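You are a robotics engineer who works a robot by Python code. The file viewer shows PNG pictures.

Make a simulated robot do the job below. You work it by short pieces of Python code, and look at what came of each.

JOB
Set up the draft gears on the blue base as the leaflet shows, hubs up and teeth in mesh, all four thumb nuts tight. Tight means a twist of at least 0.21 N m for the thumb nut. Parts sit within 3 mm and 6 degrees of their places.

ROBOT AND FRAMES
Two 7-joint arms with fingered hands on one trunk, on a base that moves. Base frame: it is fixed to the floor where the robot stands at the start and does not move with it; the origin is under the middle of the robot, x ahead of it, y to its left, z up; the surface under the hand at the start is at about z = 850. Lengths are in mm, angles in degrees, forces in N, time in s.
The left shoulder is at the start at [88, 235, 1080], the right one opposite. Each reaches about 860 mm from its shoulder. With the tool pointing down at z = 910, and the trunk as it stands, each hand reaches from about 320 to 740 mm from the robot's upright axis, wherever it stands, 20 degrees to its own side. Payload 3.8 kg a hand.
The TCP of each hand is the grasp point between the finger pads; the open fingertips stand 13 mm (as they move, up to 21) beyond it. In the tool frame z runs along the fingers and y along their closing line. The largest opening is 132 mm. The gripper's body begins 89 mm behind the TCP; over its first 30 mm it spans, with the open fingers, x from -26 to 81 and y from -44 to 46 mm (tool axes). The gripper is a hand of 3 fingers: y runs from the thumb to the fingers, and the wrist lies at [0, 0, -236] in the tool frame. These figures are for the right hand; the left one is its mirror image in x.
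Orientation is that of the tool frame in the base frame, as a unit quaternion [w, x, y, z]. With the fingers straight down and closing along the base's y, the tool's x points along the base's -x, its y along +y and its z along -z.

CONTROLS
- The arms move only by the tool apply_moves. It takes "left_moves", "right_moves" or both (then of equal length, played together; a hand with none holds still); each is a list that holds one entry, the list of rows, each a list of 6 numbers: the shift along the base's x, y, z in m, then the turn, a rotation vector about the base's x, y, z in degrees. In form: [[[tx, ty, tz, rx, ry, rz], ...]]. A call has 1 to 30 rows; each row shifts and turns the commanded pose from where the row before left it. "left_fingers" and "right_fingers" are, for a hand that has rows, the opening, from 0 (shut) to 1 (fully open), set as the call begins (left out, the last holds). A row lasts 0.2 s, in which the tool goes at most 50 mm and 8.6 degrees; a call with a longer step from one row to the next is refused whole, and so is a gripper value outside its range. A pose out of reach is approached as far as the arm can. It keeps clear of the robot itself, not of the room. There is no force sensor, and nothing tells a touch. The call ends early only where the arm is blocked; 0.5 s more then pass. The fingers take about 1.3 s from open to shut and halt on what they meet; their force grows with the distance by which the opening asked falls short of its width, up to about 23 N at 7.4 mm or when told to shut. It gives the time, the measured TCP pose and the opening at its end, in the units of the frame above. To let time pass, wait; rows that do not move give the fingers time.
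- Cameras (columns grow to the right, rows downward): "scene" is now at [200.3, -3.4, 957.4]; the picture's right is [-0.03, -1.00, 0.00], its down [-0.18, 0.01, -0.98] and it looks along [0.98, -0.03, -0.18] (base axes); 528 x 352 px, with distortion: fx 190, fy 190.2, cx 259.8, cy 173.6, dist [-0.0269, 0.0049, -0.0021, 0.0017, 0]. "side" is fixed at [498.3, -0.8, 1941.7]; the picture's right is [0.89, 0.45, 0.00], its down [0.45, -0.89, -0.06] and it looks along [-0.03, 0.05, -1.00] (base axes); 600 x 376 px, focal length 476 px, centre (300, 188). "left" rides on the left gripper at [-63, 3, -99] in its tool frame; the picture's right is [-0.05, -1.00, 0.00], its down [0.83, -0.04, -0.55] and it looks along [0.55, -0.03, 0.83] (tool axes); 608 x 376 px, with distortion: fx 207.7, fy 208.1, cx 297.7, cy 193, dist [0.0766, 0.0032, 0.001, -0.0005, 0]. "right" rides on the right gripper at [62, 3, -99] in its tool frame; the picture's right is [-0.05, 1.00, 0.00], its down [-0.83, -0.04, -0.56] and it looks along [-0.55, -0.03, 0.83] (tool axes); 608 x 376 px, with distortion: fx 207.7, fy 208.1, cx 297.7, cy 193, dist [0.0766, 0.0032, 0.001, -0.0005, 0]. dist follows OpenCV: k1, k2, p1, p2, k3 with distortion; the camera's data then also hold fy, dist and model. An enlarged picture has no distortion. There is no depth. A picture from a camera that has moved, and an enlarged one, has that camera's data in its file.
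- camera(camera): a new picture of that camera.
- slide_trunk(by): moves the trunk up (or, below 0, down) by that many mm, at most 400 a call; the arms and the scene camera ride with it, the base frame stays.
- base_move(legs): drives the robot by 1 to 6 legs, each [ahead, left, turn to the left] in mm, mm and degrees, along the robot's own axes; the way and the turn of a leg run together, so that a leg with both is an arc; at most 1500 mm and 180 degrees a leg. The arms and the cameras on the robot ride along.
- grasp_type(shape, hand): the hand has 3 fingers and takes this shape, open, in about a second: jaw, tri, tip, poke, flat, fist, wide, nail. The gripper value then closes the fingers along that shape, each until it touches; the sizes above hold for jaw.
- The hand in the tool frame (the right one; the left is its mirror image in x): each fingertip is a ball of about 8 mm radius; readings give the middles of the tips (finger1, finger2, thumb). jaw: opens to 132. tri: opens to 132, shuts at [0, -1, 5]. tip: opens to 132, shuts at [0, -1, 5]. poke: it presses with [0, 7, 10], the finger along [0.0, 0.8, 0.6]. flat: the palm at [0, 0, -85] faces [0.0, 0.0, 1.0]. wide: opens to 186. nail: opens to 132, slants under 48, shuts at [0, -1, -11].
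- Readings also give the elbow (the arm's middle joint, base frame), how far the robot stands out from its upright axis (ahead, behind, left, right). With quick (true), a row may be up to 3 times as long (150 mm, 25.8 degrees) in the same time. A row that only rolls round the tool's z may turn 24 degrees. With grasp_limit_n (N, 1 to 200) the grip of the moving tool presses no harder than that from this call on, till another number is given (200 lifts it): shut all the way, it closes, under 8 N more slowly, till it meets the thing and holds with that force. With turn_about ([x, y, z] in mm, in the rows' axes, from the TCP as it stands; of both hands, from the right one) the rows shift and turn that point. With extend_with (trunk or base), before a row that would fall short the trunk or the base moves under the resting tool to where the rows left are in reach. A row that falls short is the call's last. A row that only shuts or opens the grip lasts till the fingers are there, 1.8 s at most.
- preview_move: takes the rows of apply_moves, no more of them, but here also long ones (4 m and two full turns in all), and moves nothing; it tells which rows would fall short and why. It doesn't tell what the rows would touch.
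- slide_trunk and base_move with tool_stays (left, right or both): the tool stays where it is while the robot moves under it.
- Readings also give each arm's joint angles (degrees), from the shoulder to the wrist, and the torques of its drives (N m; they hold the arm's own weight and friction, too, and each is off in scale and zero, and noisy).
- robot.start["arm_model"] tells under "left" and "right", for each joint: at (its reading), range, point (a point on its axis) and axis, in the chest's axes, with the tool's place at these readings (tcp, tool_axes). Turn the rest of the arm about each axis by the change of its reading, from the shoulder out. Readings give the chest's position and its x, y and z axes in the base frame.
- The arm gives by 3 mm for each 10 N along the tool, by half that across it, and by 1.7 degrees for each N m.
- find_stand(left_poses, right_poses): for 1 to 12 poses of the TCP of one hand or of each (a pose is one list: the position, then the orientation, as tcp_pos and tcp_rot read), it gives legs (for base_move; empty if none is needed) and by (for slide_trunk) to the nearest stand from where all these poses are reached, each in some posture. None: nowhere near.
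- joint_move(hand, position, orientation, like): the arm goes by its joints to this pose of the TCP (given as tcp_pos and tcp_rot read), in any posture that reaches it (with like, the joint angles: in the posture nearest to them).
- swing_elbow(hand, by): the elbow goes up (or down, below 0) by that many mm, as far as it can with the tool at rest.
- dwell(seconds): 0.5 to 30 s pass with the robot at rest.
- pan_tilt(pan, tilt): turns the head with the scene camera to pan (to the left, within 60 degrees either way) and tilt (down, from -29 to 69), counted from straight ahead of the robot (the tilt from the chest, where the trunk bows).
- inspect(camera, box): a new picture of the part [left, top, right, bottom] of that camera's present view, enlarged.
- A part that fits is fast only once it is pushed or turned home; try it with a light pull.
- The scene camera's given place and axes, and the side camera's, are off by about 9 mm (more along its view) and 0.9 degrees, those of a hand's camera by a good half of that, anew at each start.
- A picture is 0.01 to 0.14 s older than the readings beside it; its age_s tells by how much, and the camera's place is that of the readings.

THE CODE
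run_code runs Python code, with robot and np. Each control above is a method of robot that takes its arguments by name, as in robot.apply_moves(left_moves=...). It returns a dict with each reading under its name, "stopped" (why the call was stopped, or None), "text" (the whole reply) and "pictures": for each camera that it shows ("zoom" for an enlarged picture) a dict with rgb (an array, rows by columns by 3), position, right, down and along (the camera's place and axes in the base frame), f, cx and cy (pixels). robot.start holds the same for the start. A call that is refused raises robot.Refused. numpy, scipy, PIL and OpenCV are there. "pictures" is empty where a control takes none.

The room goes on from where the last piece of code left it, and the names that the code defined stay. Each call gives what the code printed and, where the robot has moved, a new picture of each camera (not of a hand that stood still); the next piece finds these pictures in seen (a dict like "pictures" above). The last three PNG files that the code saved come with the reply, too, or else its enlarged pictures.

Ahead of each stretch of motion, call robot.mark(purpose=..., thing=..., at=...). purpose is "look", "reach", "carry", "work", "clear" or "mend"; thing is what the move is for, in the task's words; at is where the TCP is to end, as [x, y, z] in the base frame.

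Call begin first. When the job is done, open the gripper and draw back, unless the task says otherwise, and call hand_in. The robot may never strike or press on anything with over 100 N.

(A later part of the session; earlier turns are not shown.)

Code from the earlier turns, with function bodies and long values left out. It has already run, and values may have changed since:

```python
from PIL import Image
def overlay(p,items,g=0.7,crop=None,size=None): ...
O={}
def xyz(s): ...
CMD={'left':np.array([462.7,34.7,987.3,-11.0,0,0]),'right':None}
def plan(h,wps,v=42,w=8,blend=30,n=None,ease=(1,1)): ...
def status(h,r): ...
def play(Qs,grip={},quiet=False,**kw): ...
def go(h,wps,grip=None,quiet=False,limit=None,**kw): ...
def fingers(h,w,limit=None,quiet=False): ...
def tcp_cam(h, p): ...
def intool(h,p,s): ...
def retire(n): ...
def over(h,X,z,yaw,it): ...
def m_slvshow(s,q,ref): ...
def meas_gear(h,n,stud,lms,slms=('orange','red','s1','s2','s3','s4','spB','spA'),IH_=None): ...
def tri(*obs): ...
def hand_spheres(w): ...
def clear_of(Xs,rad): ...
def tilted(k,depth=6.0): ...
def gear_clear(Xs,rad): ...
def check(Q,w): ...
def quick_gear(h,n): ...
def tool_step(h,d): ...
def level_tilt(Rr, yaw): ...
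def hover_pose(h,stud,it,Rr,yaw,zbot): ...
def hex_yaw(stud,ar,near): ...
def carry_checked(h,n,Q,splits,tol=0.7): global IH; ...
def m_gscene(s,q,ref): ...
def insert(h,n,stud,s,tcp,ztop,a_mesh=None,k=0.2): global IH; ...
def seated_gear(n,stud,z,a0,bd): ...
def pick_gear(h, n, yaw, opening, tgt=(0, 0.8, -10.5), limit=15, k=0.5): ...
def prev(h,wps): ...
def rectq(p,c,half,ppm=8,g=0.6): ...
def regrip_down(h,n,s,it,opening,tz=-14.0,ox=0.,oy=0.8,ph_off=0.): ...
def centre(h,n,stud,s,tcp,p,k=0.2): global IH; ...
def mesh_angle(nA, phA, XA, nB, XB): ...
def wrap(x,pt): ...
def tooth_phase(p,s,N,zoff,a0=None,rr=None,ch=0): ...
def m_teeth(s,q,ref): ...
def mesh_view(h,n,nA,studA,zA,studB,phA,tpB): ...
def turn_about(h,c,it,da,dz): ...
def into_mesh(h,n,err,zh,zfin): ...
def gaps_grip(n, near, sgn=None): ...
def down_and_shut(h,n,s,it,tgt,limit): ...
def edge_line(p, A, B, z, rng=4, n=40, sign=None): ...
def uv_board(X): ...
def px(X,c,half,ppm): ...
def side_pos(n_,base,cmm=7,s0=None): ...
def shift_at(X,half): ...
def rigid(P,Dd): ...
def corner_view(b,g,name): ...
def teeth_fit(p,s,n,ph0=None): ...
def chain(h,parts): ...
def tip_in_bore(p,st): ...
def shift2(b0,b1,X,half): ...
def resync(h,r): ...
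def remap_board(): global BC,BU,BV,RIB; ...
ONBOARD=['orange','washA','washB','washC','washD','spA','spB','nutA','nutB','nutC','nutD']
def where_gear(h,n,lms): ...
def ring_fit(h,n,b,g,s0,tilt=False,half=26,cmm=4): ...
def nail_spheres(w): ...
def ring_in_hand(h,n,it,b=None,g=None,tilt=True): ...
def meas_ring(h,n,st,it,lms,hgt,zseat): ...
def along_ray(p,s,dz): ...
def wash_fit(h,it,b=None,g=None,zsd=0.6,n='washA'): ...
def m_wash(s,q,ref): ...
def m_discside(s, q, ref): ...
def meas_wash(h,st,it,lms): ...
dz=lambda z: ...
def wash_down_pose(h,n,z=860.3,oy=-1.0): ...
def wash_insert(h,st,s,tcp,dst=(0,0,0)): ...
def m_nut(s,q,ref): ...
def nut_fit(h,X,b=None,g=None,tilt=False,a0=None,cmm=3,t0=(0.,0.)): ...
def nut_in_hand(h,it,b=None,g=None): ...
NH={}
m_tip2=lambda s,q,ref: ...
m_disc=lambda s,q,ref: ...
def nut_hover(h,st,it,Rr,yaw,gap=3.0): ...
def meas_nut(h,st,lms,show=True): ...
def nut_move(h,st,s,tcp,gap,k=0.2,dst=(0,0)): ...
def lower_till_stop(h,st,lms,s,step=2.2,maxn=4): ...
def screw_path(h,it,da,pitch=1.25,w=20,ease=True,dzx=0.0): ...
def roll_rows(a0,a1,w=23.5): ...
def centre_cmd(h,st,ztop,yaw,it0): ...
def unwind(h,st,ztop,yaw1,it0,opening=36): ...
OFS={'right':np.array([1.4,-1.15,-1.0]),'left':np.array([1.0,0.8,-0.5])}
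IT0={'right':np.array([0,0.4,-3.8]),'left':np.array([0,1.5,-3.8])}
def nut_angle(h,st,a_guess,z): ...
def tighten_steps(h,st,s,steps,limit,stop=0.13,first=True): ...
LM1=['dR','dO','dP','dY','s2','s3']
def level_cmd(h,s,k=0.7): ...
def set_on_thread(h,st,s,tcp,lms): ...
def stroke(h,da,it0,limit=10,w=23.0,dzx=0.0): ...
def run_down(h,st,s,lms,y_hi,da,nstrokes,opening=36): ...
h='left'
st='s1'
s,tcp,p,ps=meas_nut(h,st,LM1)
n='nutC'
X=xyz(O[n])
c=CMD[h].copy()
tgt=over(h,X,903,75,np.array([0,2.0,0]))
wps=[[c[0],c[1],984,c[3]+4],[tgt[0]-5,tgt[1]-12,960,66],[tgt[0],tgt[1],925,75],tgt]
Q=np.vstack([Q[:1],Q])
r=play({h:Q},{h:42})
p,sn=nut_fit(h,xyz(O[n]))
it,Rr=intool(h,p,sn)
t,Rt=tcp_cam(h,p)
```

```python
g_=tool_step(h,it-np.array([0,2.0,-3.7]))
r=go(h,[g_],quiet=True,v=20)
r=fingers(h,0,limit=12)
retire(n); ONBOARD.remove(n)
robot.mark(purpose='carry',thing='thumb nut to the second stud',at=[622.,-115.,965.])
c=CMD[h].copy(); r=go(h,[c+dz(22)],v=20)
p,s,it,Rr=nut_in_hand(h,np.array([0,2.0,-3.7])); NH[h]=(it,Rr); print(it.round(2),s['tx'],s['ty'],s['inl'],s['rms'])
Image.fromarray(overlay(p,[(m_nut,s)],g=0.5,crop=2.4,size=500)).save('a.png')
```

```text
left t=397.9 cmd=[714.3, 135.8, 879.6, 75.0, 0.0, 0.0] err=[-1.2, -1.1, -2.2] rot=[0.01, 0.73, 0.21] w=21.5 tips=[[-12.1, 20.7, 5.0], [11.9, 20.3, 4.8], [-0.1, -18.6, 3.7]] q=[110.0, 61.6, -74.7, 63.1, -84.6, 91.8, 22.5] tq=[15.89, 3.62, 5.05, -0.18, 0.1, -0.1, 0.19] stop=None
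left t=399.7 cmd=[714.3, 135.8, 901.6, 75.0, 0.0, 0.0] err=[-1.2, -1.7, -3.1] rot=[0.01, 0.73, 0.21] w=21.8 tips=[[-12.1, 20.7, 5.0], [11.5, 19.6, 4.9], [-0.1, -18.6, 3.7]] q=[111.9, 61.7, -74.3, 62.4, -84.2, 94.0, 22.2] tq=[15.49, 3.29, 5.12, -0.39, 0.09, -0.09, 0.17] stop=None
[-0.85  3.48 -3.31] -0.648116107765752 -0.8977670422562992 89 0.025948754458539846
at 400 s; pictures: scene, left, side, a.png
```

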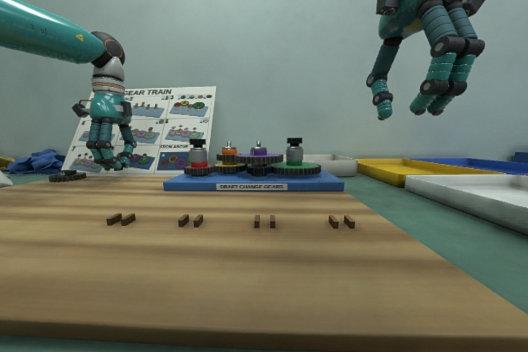

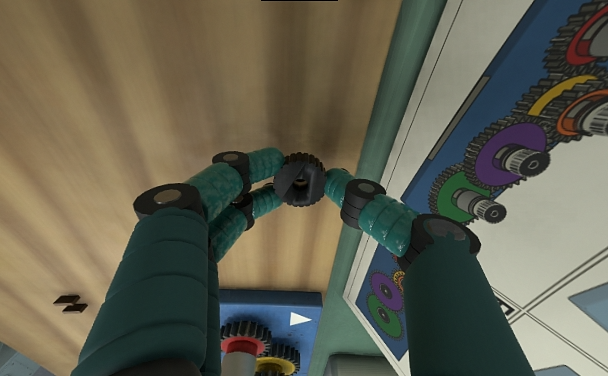

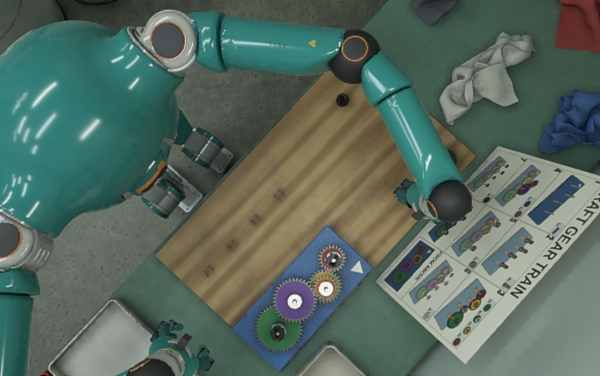

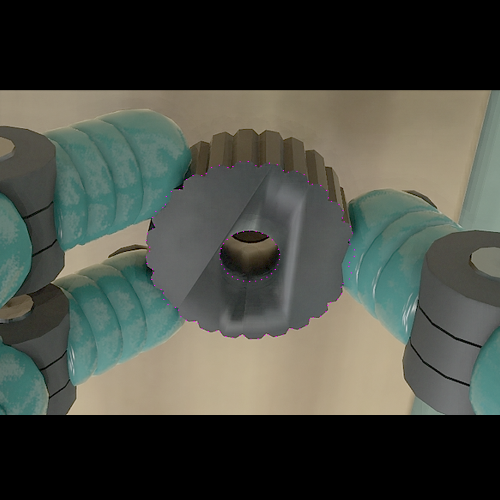

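```python
st='s2'; LM2=['dO','dP','dY','dG','dR','s3']
hv=nut_hover(h,st,it,Rr,135,gap=5.5); hv[0]-=1.3; print(np.round(hv,1))
c=CMD[h].copy()
wps=[[c[0]-18,c[1]-45,985,c[3]+14],[hv[0]+2,hv[1]+4,985,131,hv[4],hv[5]],hv]
print(prev(h,wps))
Q=plan(h,wps,blend=[45,12]); print(Q.round(1)[:,:4].tolist())
r=play({h:Q})
s,tcp,p,ps=meas_nut(h,st,LM2)
```

```text
[ 624.1 -113.6  968.4  135.    -1.     1.5]
every row is in reach
[[714.3, 135.8, 901.6, 75.0], [712.0, 130.0, 912.3, 76.8], [705.0, 112.5, 944.7, 82.2], [695.5, 87.7, 973.8, 89.0], [683.5, 54.3, 984.7, 96.6], [670.8, 18.1, 985.0, 104.2], [658.2, -18.1, 985.0, 111.8], [645.5, -54.3, 985.0, 119.4], [632.8, -90.6, 985.0, 127.0], [625.2, -111.4, 976.5, 133.0], [624.1, -113.6, 968.4, 135.0]]
left t=402.1 cmd=[624.1, -113.6, 968.4, 135.0, -1.0, 1.5] err=[-1.1, 0.2, -0.5] rot=[-0.47, 0.26, 0.19] w=21.9 tips=[[-12.1, 20.7, 5.0], [11.5, 19.6, 4.9], [-0.1, -18.6, 3.7]] q=[126.5, 37.7, -76.2, 61.7, -77.3, 97.5, 109.0] tq=[17.25, 3.18, 5.04, -0.29, 0.15, -0.14, 0.04] stop=None
L132 [ 1.49 -1.62  0.08  0.   -0.09 -0.08] {'dO': 0.06, 'dP': 0.05, 'dY': 0.08, 'dG': 0.05, 'dR': 0.02, 's3': 0.03}
nut [ 621.22 -115.68  970.  ] tilt -0.41 0.26 a 6.1 84 | bottom-tip [-1.41 -0.76  3.98] in tool [-0.75  3.41 -3.23] tcp-cmd [-0.07 -0.23 -1.77]
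at 402 s; pictures: scene, left, side, a.png, b.png
```

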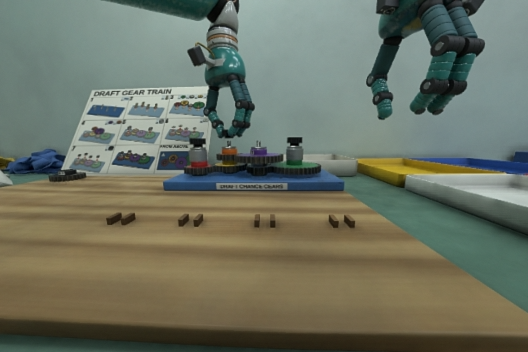

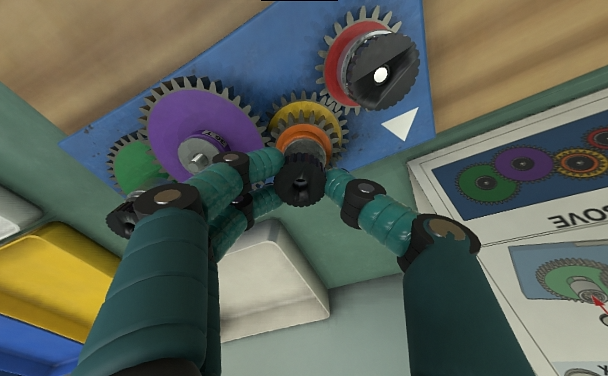

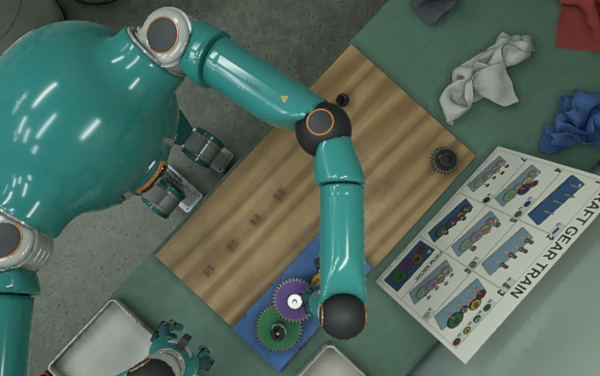

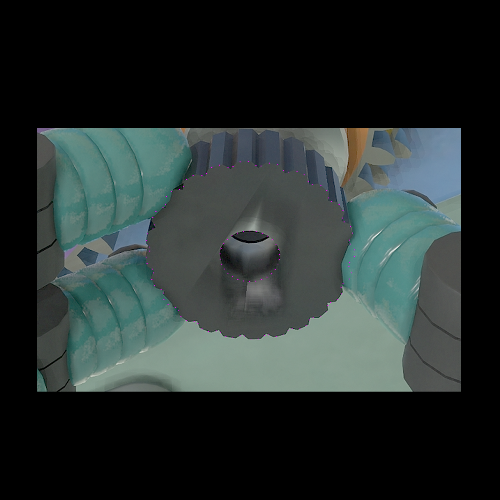

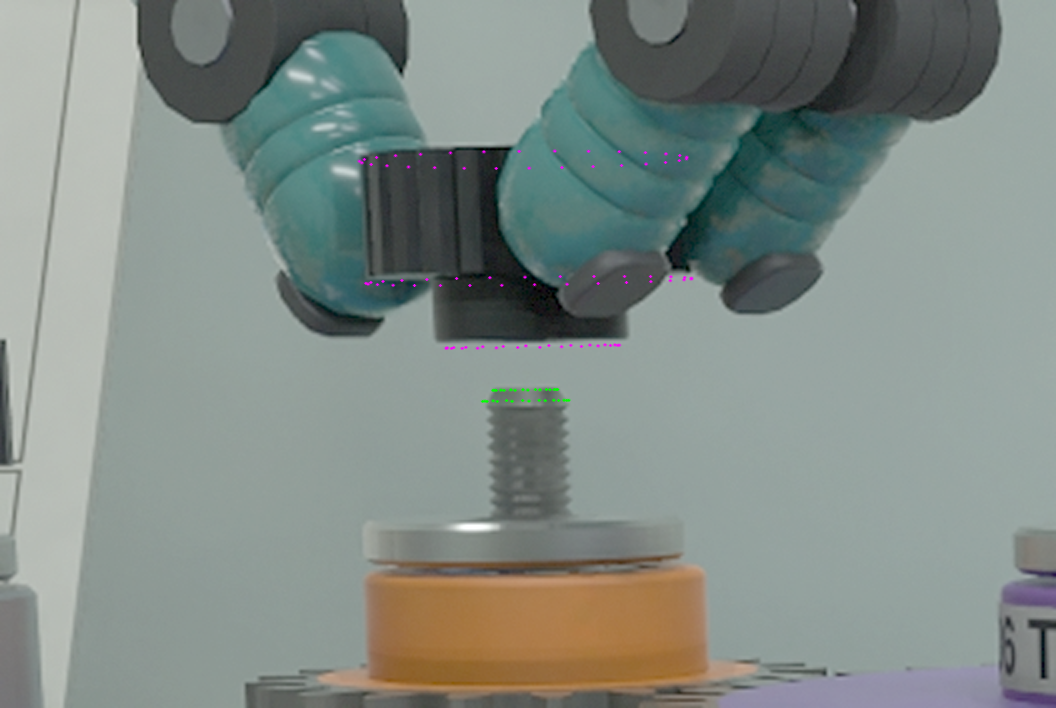

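```python
s,tcp,p,ps=set_on_thread(h,st,s,tcp,LM2)
```

```text
L133 [ 1.75 -0.68  0.59 -0.03 -0.04 -0.06] {'dO': 0.07, 'dP': 0.04, 'dY': 0.03, 'dG': 0.05, 'dR': 0.05, 's3': 0.05}
nut [ 623.48 -115.09  966.7 ] tilt -0.48 0.35 a 5.9 85 | bottom-tip [ 0.83 -0.19  0.67] in tool [-0.74  3.42 -3.22] tcp-cmd [ 0.87 -0.2  -1.92]
left t=403.6 cmd=[624.6, -112.9, 956.3, 135.0, -0.8, 1.3] err=[-1.1, -0.8, -1.6] rot=[-0.76, 0.45, 0.08] w=21.9 tips=[[-12.1, 20.7, 5.0], [11.5, 19.6, 4.9], [-0.1, -18.6, 3.7]] q=[125.4, 37.8, -76.4, 62.3, -77.8, 96.4, 108.9] tq=[16.13, 3.18, 4.1, 0.04, 0.21, 0.0, 0.15] stop=None
L134 [ 0.71 -0.88 -0.66  0.13 -0.14 -0.05] {'dO': 0.06, 'dP': 0.08, 'dY': 0.15, 'dG': 0.09, 'dR': 0.01, 's3': 0.03}
nut [ 622.66 -115.22  958.64] tilt -0.11 -0.2 a 6.0 85 | bottom-tip [ 0.17 -0.21 -7.39] in tool [-0.7   3.49 -3.48] tcp-cmd [ 0.89 -0.45 -1.26]
at 404 s; pictures: scene, left, side, a.png, b.png
```

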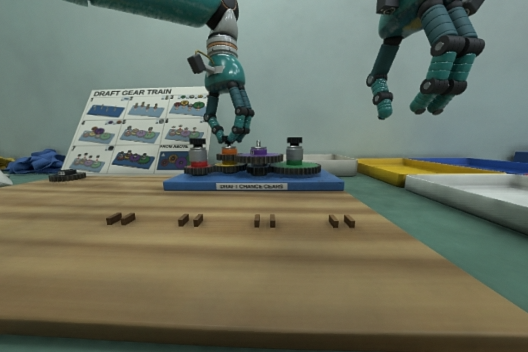

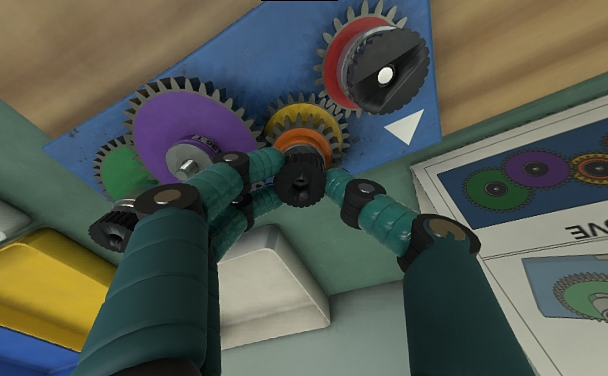

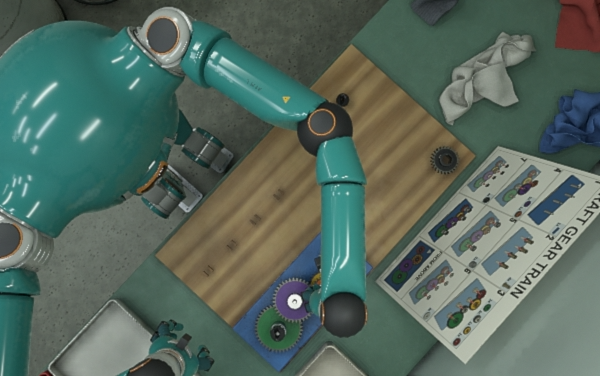

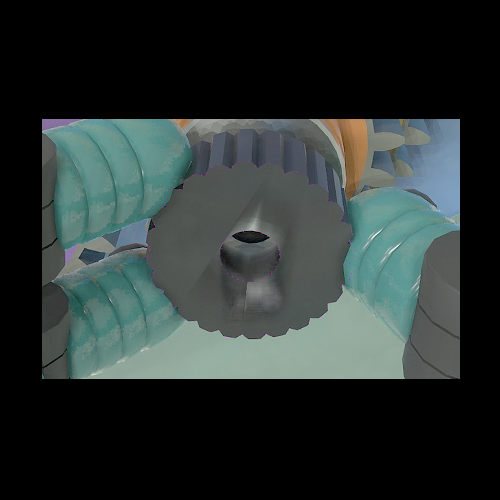

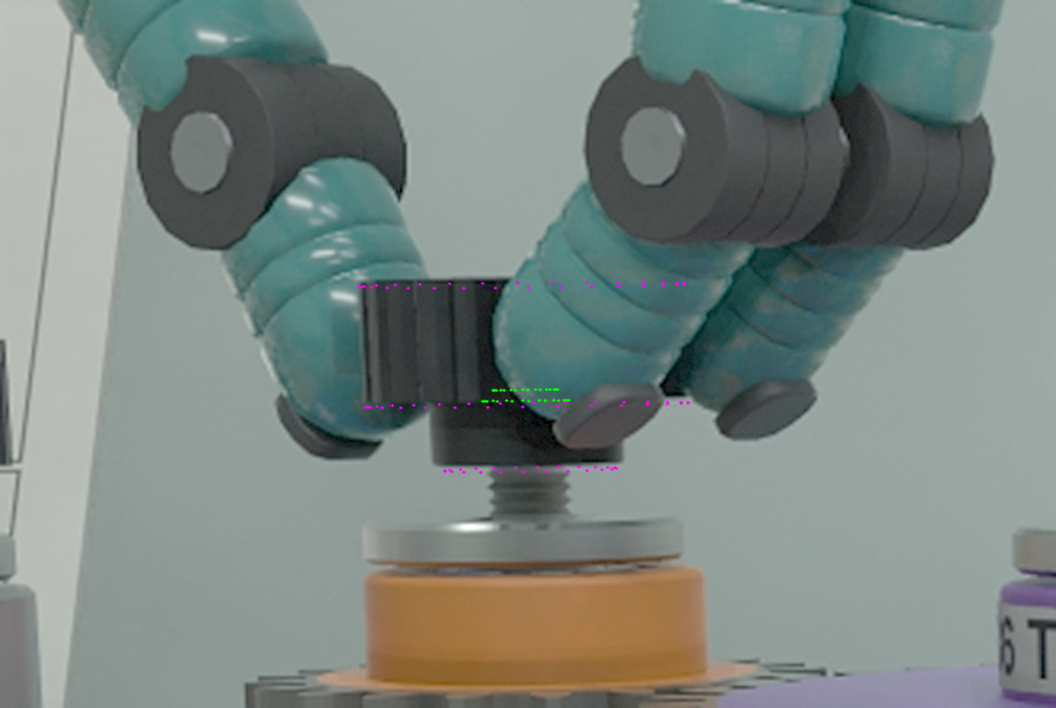

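```python
robot.mark(purpose='work',thing='screw the thumb nut down the second stud',at=[622.,-115.,953.])
it=NH[h][0]; z0=s['z']
r=play({h:screw_path(h,it,-274,w=22,dzx=0.2)})
s,tcp,p,ps=meas_nut(h,st,LM2); print('advance',z0-s['z'])
```

```text
left t=406.8 cmd=[620.0, -111.8, 955.5, -139.0, -1.3, -0.7] err=[0.3, -0.8, -0.9] rot=[-0.6, -0.68, -0.03] w=20.9 tips=[[-12.1, 20.7, 5.0], [11.5, 19.6, 4.9], [-0.1, -18.6, 3.7]] q=[120.6, 38.9, -68.3, 68.8, -86.0, 98.2, -160.9] tq=[15.11, 2.99, 3.94, 0.02, 0.36, 0.31, 0.12] stop=None
L135 [ 0.39  0.13  0.01 -0.01  0.   -0.01] {'dO': 0.03, 'dP': 0.08, 'dY': 0.06, 'dR': 0.05, 's3': 0.12}
nut [ 622.7 -115.   957.8] tilt 0.04 -0.17 a 3.2 83 | bottom-tip [ 0.2   0.05 -8.23] in tool [-0.85  3.77 -3.54] tcp-cmd [ 0.94  0.07 -1.45]
advance 0.8432255354575773
at 407 s; pictures: scene, left, side, a.png, b.png
```

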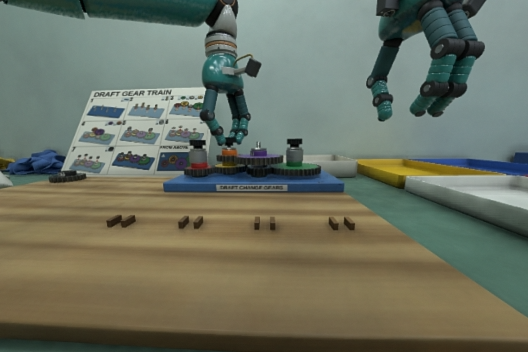

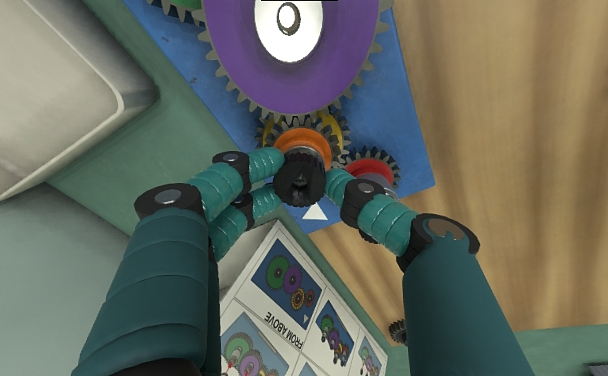

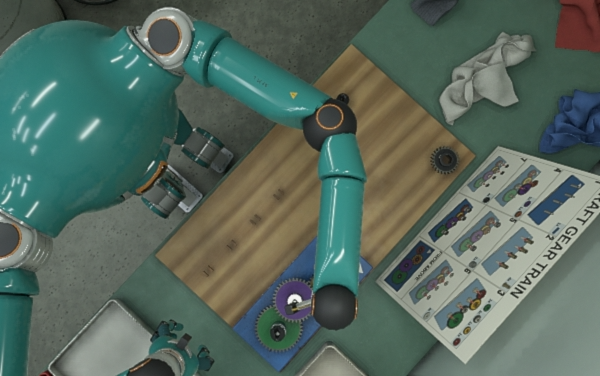

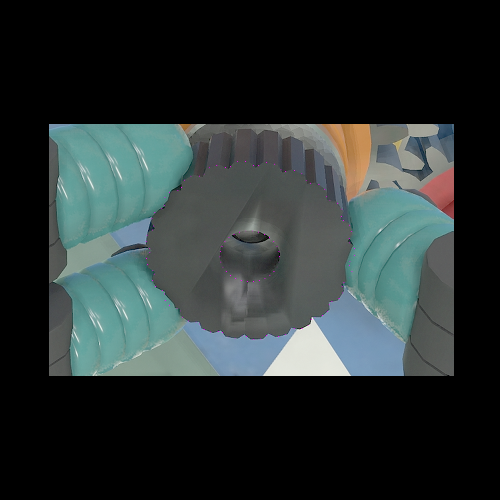

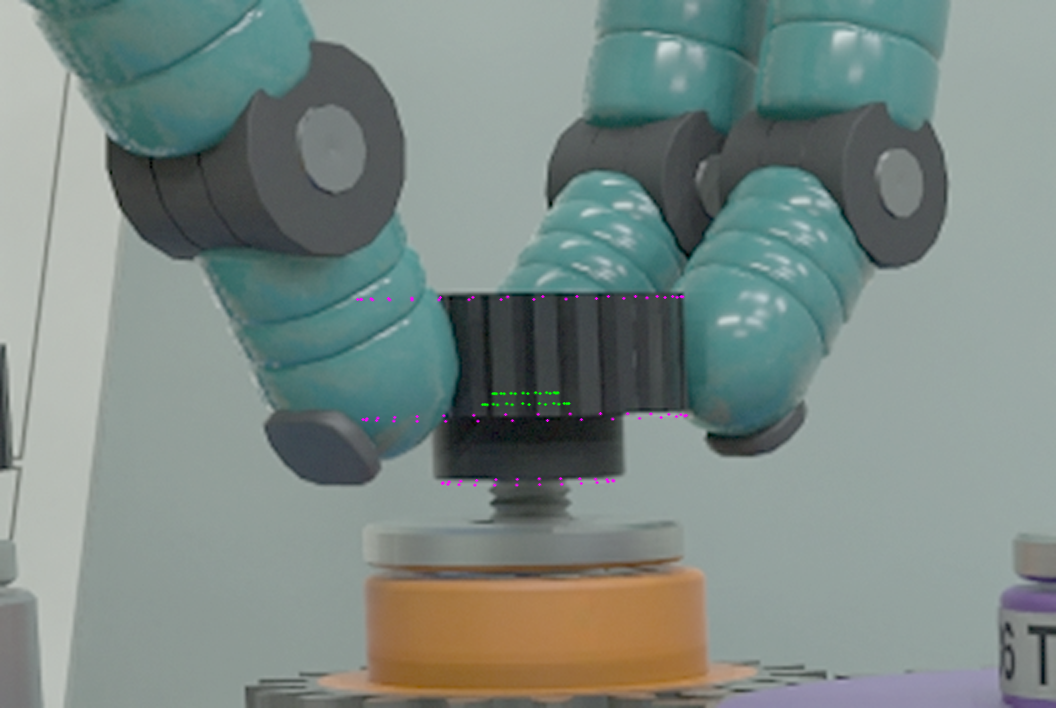

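```python
OFS['left']=np.array([1.1,0.0,-1.8]); IT0['left']=np.array([0,2.3,-3.4])
s=run_down(h,st,s,LM2,189,-332,3,opening=35)
```

```text
left t=411.4 cmd=[621.1, -112.8, 956.2, 189.0, 0.0, 0.0] err=[-1.5, 0.4, -3.4] rot=[-0.54, -0.39, 0.29] w=35.2 tips=[[-12.2, 26.2, 6.0], [11.8, 25.2, 4.8], [0.7, -27.1, 3.6]] q=[127.3, 39.0, -81.3, 66.1, -76.2, 92.9, 165.1] tq=[15.92, 2.29, 4.76, -1.2, 0.07, -0.04, 0.13] stop=None
L136 [ 0.48 -0.93  0.1  -0.06 -0.03 -0.14] {'dO': 0.01, 'dP': 0.09, 'dY': 0.09, 'dR': 0.03, 's3': 0.05}
nut [ 622.73 -115.03  957.81] tilt -0.05 -0.11 a 3.1 116 | bottom-tip [ 0.21 -0.   -8.21] in tool [ 0.41  3.01 -5.11] tcp-cmd [ 0.79  0.58 -3.54]
L137 [ 0.18  0.1  -0.26 -0.02  0.04 -0.05] {'dO': 0.02, 'dP': 0.1, 'dY': 0.07, 'dR': 0.06, 's3': 0.16}
nut [ 622.65 -115.02  956.79] tilt -0.05 -0.16 a 2.2 93 | bottom-tip [ 0.15  0.01 -9.24] in tool [ 0.15  3.1  -5.38] tcp-cmd [ 0.66  0.49 -3.69]
>> advance 1.02 tq [0.02, 0.29, 0.16] q7 -165.6
left t=420.4 cmd=[621.1, -112.8, 955.2, 189.0, 0.0, 0.0] err=[-0.2, 0.8, -3.3] rot=[-0.44, -0.26, 0.4] w=34.7 tips=[[-11.9, 25.1, 5.1], [12.5, 25.6, 4.6], [-0.2, -27.6, 4.1]] q=[126.1, 38.6, -79.7, 65.7, -77.6, 93.8, 165.4] tq=[17.44, 3.27, 4.74, -0.73, 0.19, -0.04, 0.01] stop=None
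L138 [ 1.18  0.5   0.09  0.   -0.04 -0.1 ] {'dO': 0.03, 'dP': 0.13, 'dY': 0.13, 'dR': 0.03, 's3': 0.08}
nut [ 622.68 -115.09  956.65] tilt -0.02 -0.16 a 2.3 118 | bottom-tip [ 0.18 -0.06 -9.37] in tool [ 0.1   2.93 -4.76] tcp-cmd [ 1.04  0.51 -3.33]
L139 [ 0.28  0.83  0.39 -0.02 -0.01 -0.08] {'dO': 0.07, 'dP': 0.13, 'dY': 0.06, 'dR': 0.02, 's3': 0.12}
nut [ 622.7  -115.06  955.67] tilt -0.1 -0.1 a 2.0 93 | bottom-tip [  0.18  -0.05 -10.36] in tool [ 0.    2.92 -5.06] tcp-cmd [ 0.94  0.39 -3.48]
>> advance 0.98 tq [0.05, 0.41, 0.12] q7 -165.3
left t=429.3 cmd=[621.1, -112.8, 954.1, 189.0, 0.0, 0.0] err=[-1.6, 0.3, -3.5] rot=[-0.9, -0.3, -0.05] w=34.3 tips=[[-12.0, 25.3, 4.7], [11.4, 24.5, 5.4], [1.0, -26.2, 3.9]] q=[125.4, 38.8, -79.2, 66.3, -77.9, 93.3, 165.1] tq=[16.45, 3.13, 4.92, -0.92, 0.16, -0.17, 0.13] stop=None
L140 [ 0.61 -0.35  1.07 -0.04 -0.01 -0.03] {'dO': 0.04, 'dP': 0.11, 'dY': 0.01, 'dR': 0.01, 's3': 0.08}
nut [ 622.76 -115.08  955.42] tilt 0.03 -0.15 a 2.0 116 | bottom-tip [  0.26  -0.03 -10.61] in tool [ 0.26  2.98 -5.78] tcp-cmd [ 0.97  0.5  -4.48]
L141 [ 0.77  0.98  0.16 -0.01 -0.01 -0.01] {'dO': 0.03, 'dP': 0.15, 'dY': 0.04, 'dR': 0.01, 's3': 0.17}
nut [ 622.68 -115.08  954.41] tilt 0.12 -0.16 a 1.3 88 | bottom-tip [ 1.800e-01 -1.000e-02 -1.161e+01] in tool [ 0.17  2.45 -5.98] tcp-cmd [ 1.06 -0.09 -4.53]
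>> advance 1.01 tq [0.33, -0.22, 0.1] q7 -165.6
at 434 s; pictures: scene, left, side, a.png, b.png
```

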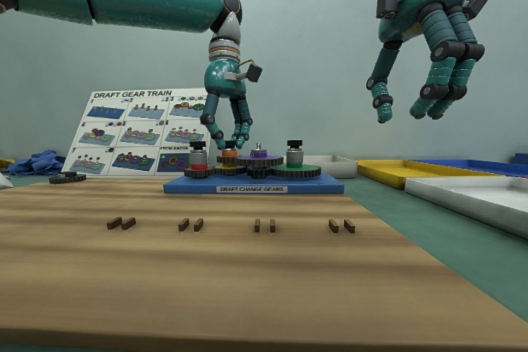

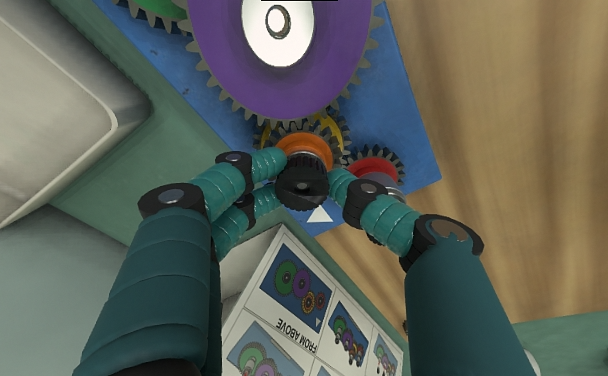

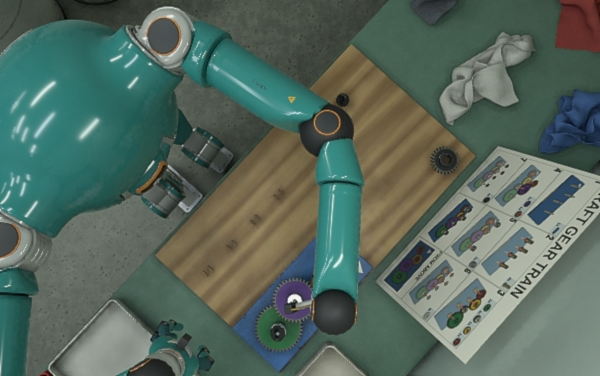

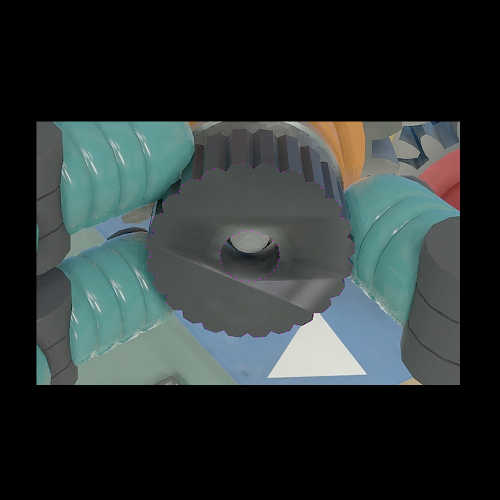

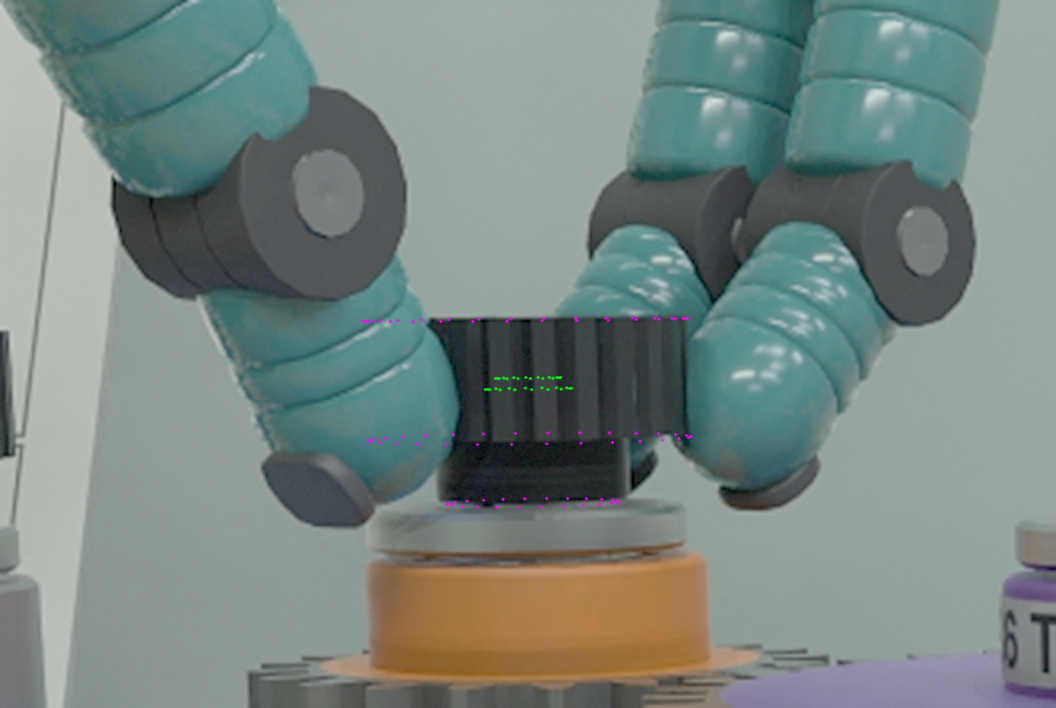

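```python
def unwind(h,st,ztop,yaw1,it0,opening=36):
    c=CMD[h].copy(); u=roll_rows(c[3],yaw1); e0=c-centre_cmd(h,st,ztop,c[3],it0); pre=[c,c]
    if e0[2]<-1.0: c=c+dz(-e0[2]); e0[2]=0; pre.append(c)
    Q=pre+[centre_cmd(h,st,ztop,c[3]+(yaw1-c[3])*t,it0)+e0*(1-t) for t in u[1:]]
    return play({h:np.array(Q)},{h:opening})
OFS['left']=np.array([1.0,0.4,-3.9])
robot.mark(purpose='work',thing='tighten the thumb nut on the second stud',at=[622.,-115.,954.])
r=unwind(h,st,s['z'],150,IT0[h],35)
NH[h]=(IT0[h],None); s,tcp,p,ps=meas_nut(h,st,LM2)
```

```text
left t=438.5 cmd=[622.7, -113.4, 954.9, 150.0, 0.0, 0.0] err=[1.5, -0.6, -3.8] rot=[-0.58, 0.04, 0.2] w=34.1 tips=[[-12.4, 24.9, 5.9], [11.3, 26.1, 6.1], [0.3, -25.5, 4.5]] q=[124.7, 37.9, -76.7, 64.7, -79.7, 95.4, 125.9] tq=[16.88, 2.61, 4.84, -0.47, 0.08, -0.07, 0.06] stop=None
L142 [ 1.8   0.14  0.61  0.09 -0.05 -0.18] {'dO': 0.06, 'dP': 0.09, 'dY': 0.2, 'dG': 0.09, 'dR': 0.05, 's3': 0.08}
nut [ 622.7  -115.14  954.29] tilt -0.1 -0.08 a 1.2 117 | bottom-tip [  0.17  -0.13 -11.74] in tool [-0.85  1.88 -4.3 ] tcp-cmd [ 1.67 -0.53 -4.93]
at 439 s; pictures: scene, left, side, a.png, b.png
```

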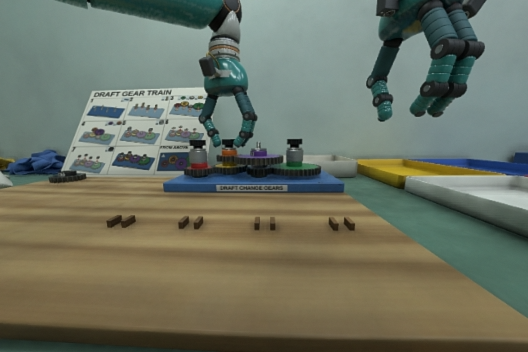

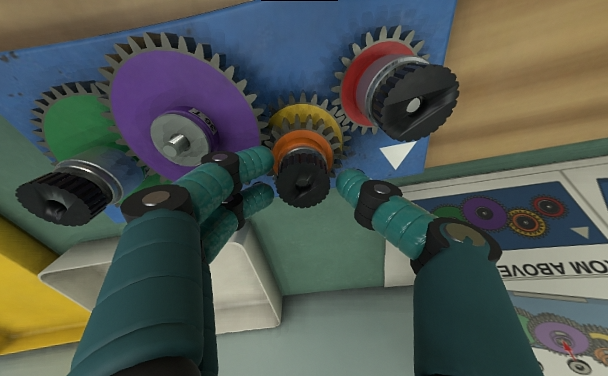

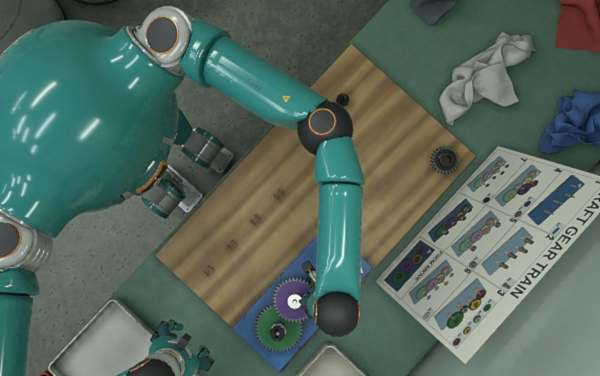

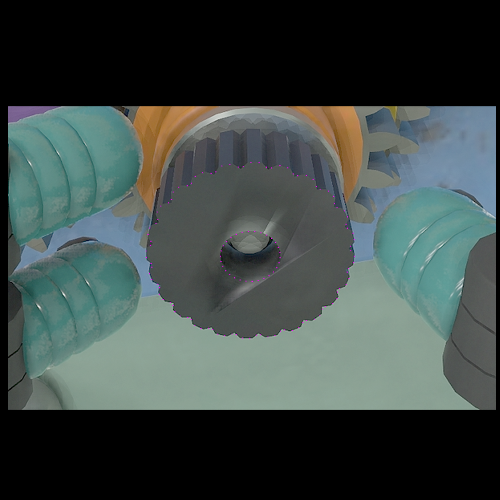

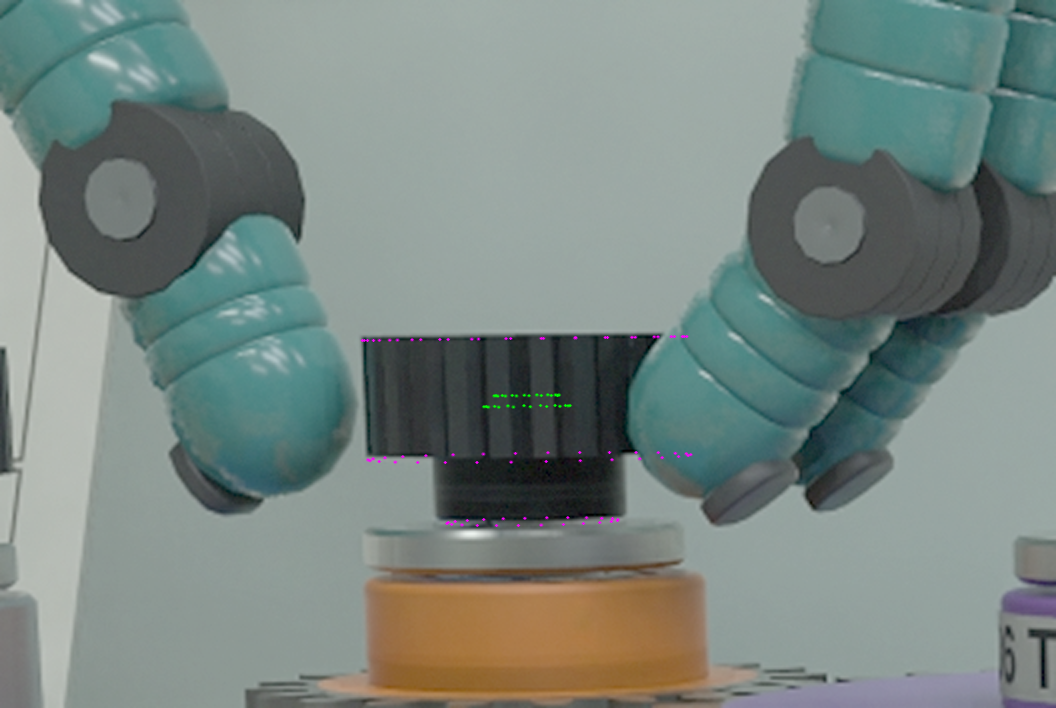

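```python
r,s=tighten_steps(h,st,s,[-135,-35,-20,-20,-18,-15,-15],16,stop=0.17)
```

```text
yaw 15 tq7 -0.04 lag -0.8 nut a 0.4 w 21.3 roterr [ 1.11  0.38 -0.18] [[-12.4, 18.7, 6.2], [12.2, 18.3, 4.6], [0.1, -19.1, 4.7]]
yaw -20 tq7 -0.1 lag 0.2 nut a 10.6 w 21.3 roterr [ 0.56 -0.1   0.08] [[-12.4, 18.7, 6.2], [12.2, 18.3, 4.6], [0.1, -19.1, 4.7]]
yaw -40 tq7 -0.11 lag 0.7 nut a 6.3 w 21.3 roterr [ 0.57 -0.45  0.23] [[-12.4, 18.7, 6.2], [12.2, 18.3, 4.6], [0.1, -19.1, 4.7]]
yaw -60 tq7 -0.16 lag 2.0 nut a 3.3 w 21.3 roterr [ 0.62 -0.76  0.16] [[-12.4, 18.7, 6.2], [12.2, 18.3, 4.6], [0.1, -19.1, 4.7]]
yaw -78 tq7 -0.22 lag -3.2 nut a 12.1 w 20.9 roterr [ 0.41 -0.77  0.34] [[-12.1, 19.7, 6.4], [12.0, 16.1, 5.0], [0.1, -19.1, 4.7]]
at 445 s; pictures: scene, left, side, 2138_zoom.png, 2141_zoom.png, 2144_zoom.png
```

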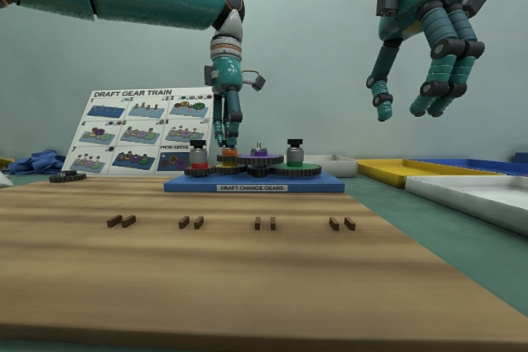

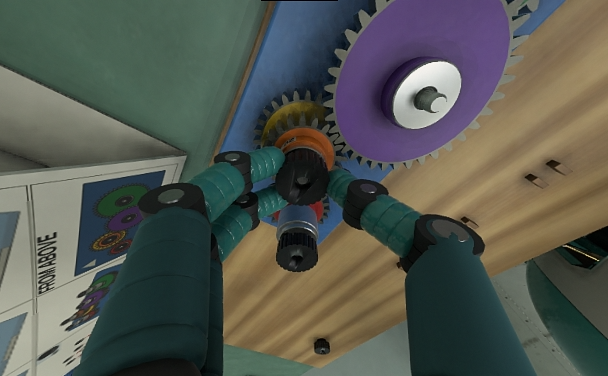

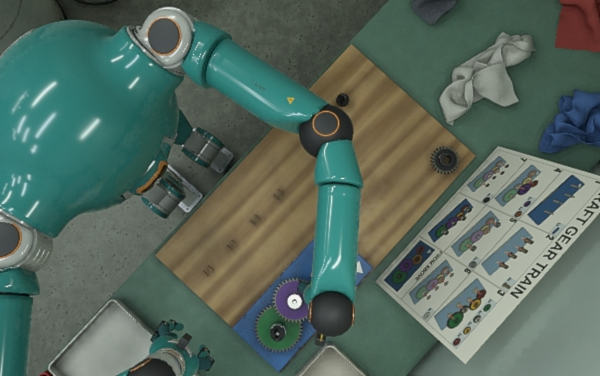

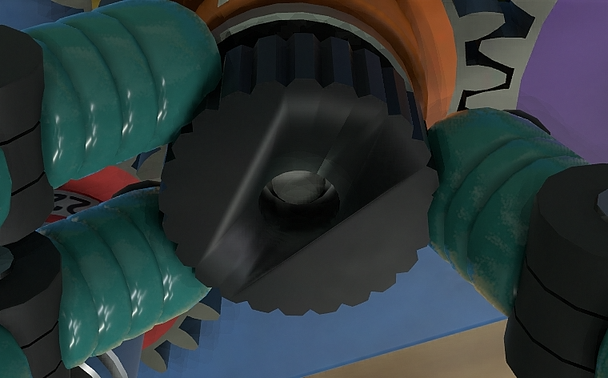

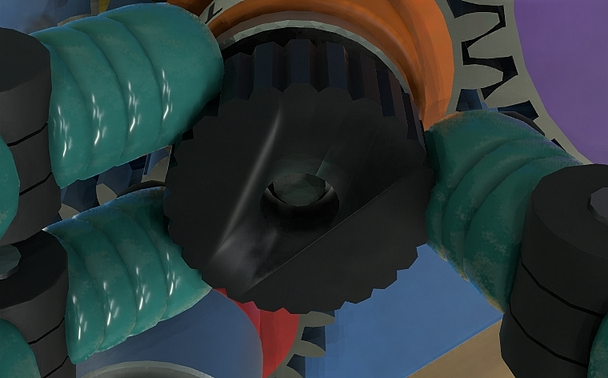

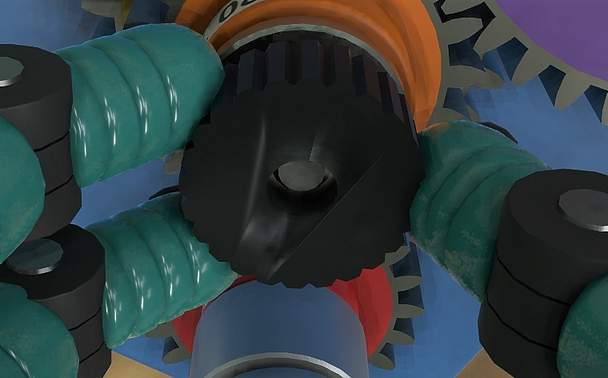

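```python
r,s=tighten_steps(h,st,s,[-8,-8],200,stop=0.37)
print(status(h,r))
s,tcp,p,ps=meas_nut(h,st,LM2)
```

```text
yaw -86 tq7 -0.24 lag 3.2 nut a 7.4 w 20.9 roterr [ 0.27 -0.88  0.3 ] [[-12.2, 19.2, 5.1], [12.0, 16.1, 5.0], [-0.2, -17.6, 2.6]]
yaw -94 tq7 -0.34 lag 3.3 nut a 2.7 w 20.8 roterr [ 0.29 -0.98  0.68] [[-12.2, 19.2, 5.1], [12.5, 15.3, 5.4], [0.0, -18.4, 3.5]]
left t=446.9 cmd=[619.3, -115.3, 954.1, -94.0, 0.0, -0.0] err=[0.4, 2.4, -4.5] rot=[0.29, -0.98, 0.68] w=20.8 tips=[[-12.2, 19.2, 5.1], [12.5, 15.3, 5.4], [0.0, -18.4, 3.5]] q=[120.9, 36.8, -69.1, 66.2, -86.7, 100.0, -115.9] tq=[20.15, -0.84, 7.2, 1.17, 0.91, -1.59, -0.19] stop=None
L143 [-0.42  0.29 -0.36 -0.23  0.03 -0.  ] {'dO': 0.1, 'dP': 0.09, 'dY': 0.05, 'dR': 0.06, 's3': 0.13}
nut [ 622.67 -114.97  953.64] tilt 0.05 0.04 a 2.7 79 | bottom-tip [  0.11   0.08 -12.38] in tool [-3.29  2.14 -4.43] tcp-cmd [ 1.55  3.73 -4.87]
at 447 s; pictures: scene, left, side, a.png, b.png
```

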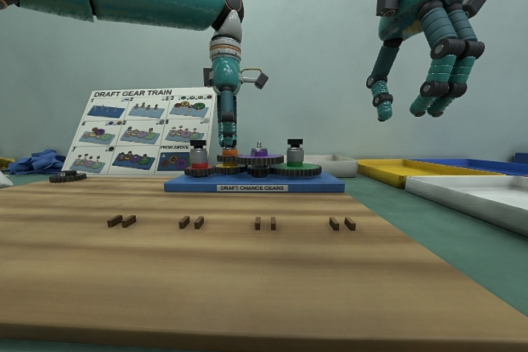

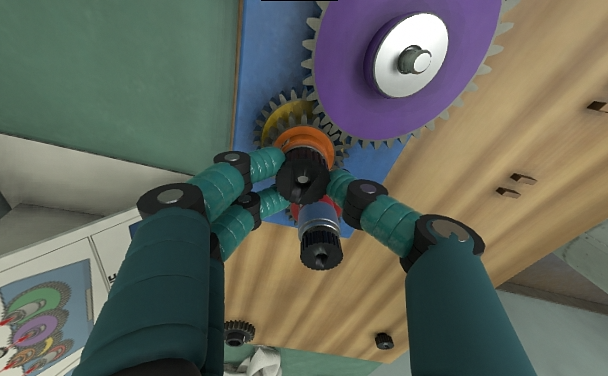

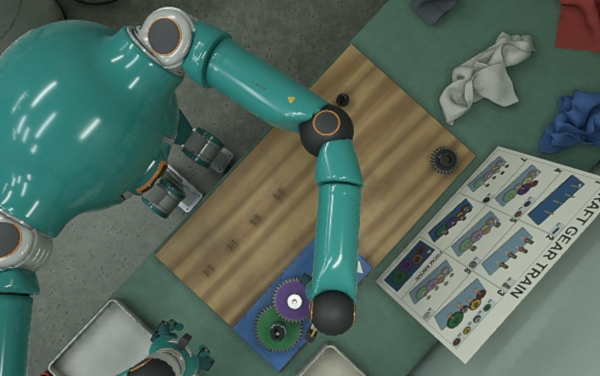

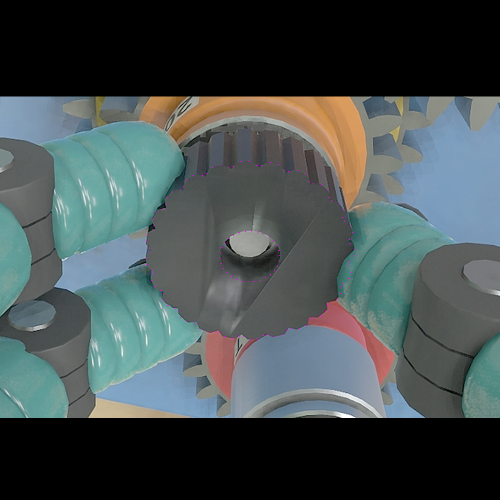

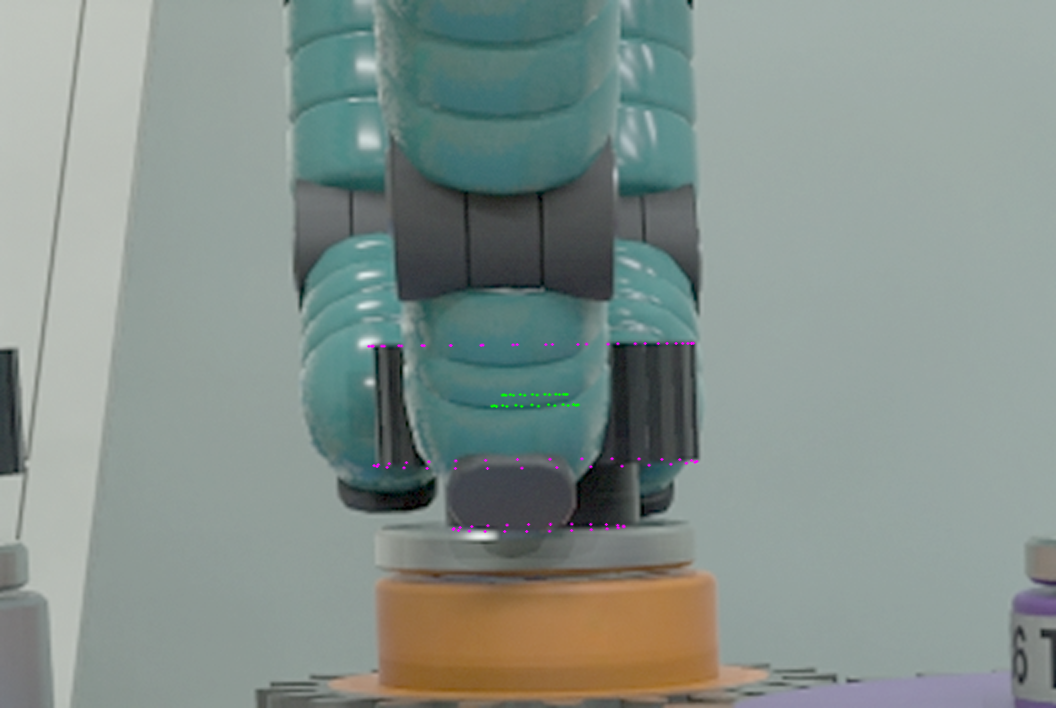

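```python
for k in range(6):
    r_=robot.camera(camera='left'); print(r_.get('left_joint torques'),r_.get('right_joint torques'),r_.get('time_s'))
print(r_['text'][:1500])
```

```text
None None None
None None None
None None None
None None None
None None None
None None None
taken
at 447 s; pictures: none, as the robot has not moved
```

```python
r_=robot.preview_move(left_moves=[[[0,0,0,0,0,-8]]]); print([k for k in r_.keys()]); print(r_.get('left_joint torques'))
if r_.get('left_joint torques') is not None:
    for k in range(8):
        r_=robot.preview_move(left_moves=[[[0,0,0,0,0,-8]]]); print(r_['left_joint torques'],r_['right_joint torques'],r_.get('time_s'))
```

```text
['stopped', 'text', 'every row is in reach', 'left fingertips at the last pose, as now bent (base frame)', 'pictures']
None
at 447 s; pictures: scene, side
```

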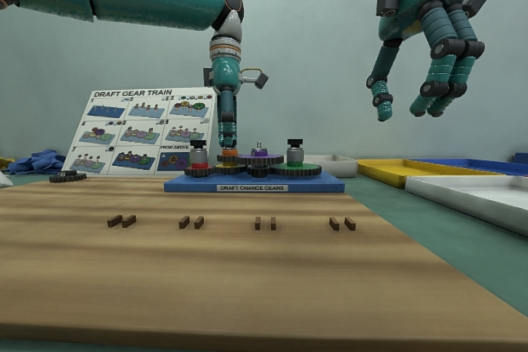

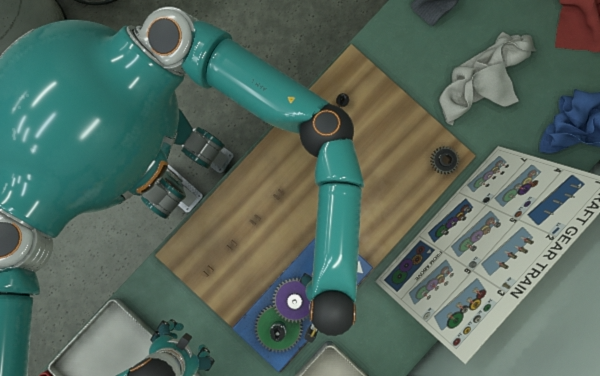

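```python
for k in range(3):
    r_=robot.dwell(seconds=0.5); print(r_['left_joint torques'],r_['right_joint torques'],r_['time_s'],r_['left_tcp_pos'])
```

```text
[20.04, -0.3, 7.08, 1.9, 0.92, -1.57, -0.15] [10.9, 2.82, 5.52, -1.62, -0.01, -0.03, 0.0] 447.4 [619.7, -113.0, 949.7]
[19.69, -0.53, 7.26, 1.48, 0.86, -1.66, -0.2] [11.09, 2.76, 5.57, -1.58, 0.02, -0.01, 0.01] 447.9 [619.7, -113.0, 949.7]
[19.29, -0.52, 6.84, 0.9, 0.92, -1.73, -0.12] [11.03, 2.71, 5.64, -1.45, 0.04, -0.01, 0.0] 448.4 [619.6, -113.0, 949.7]
at 448 s; pictures: scene, side
```

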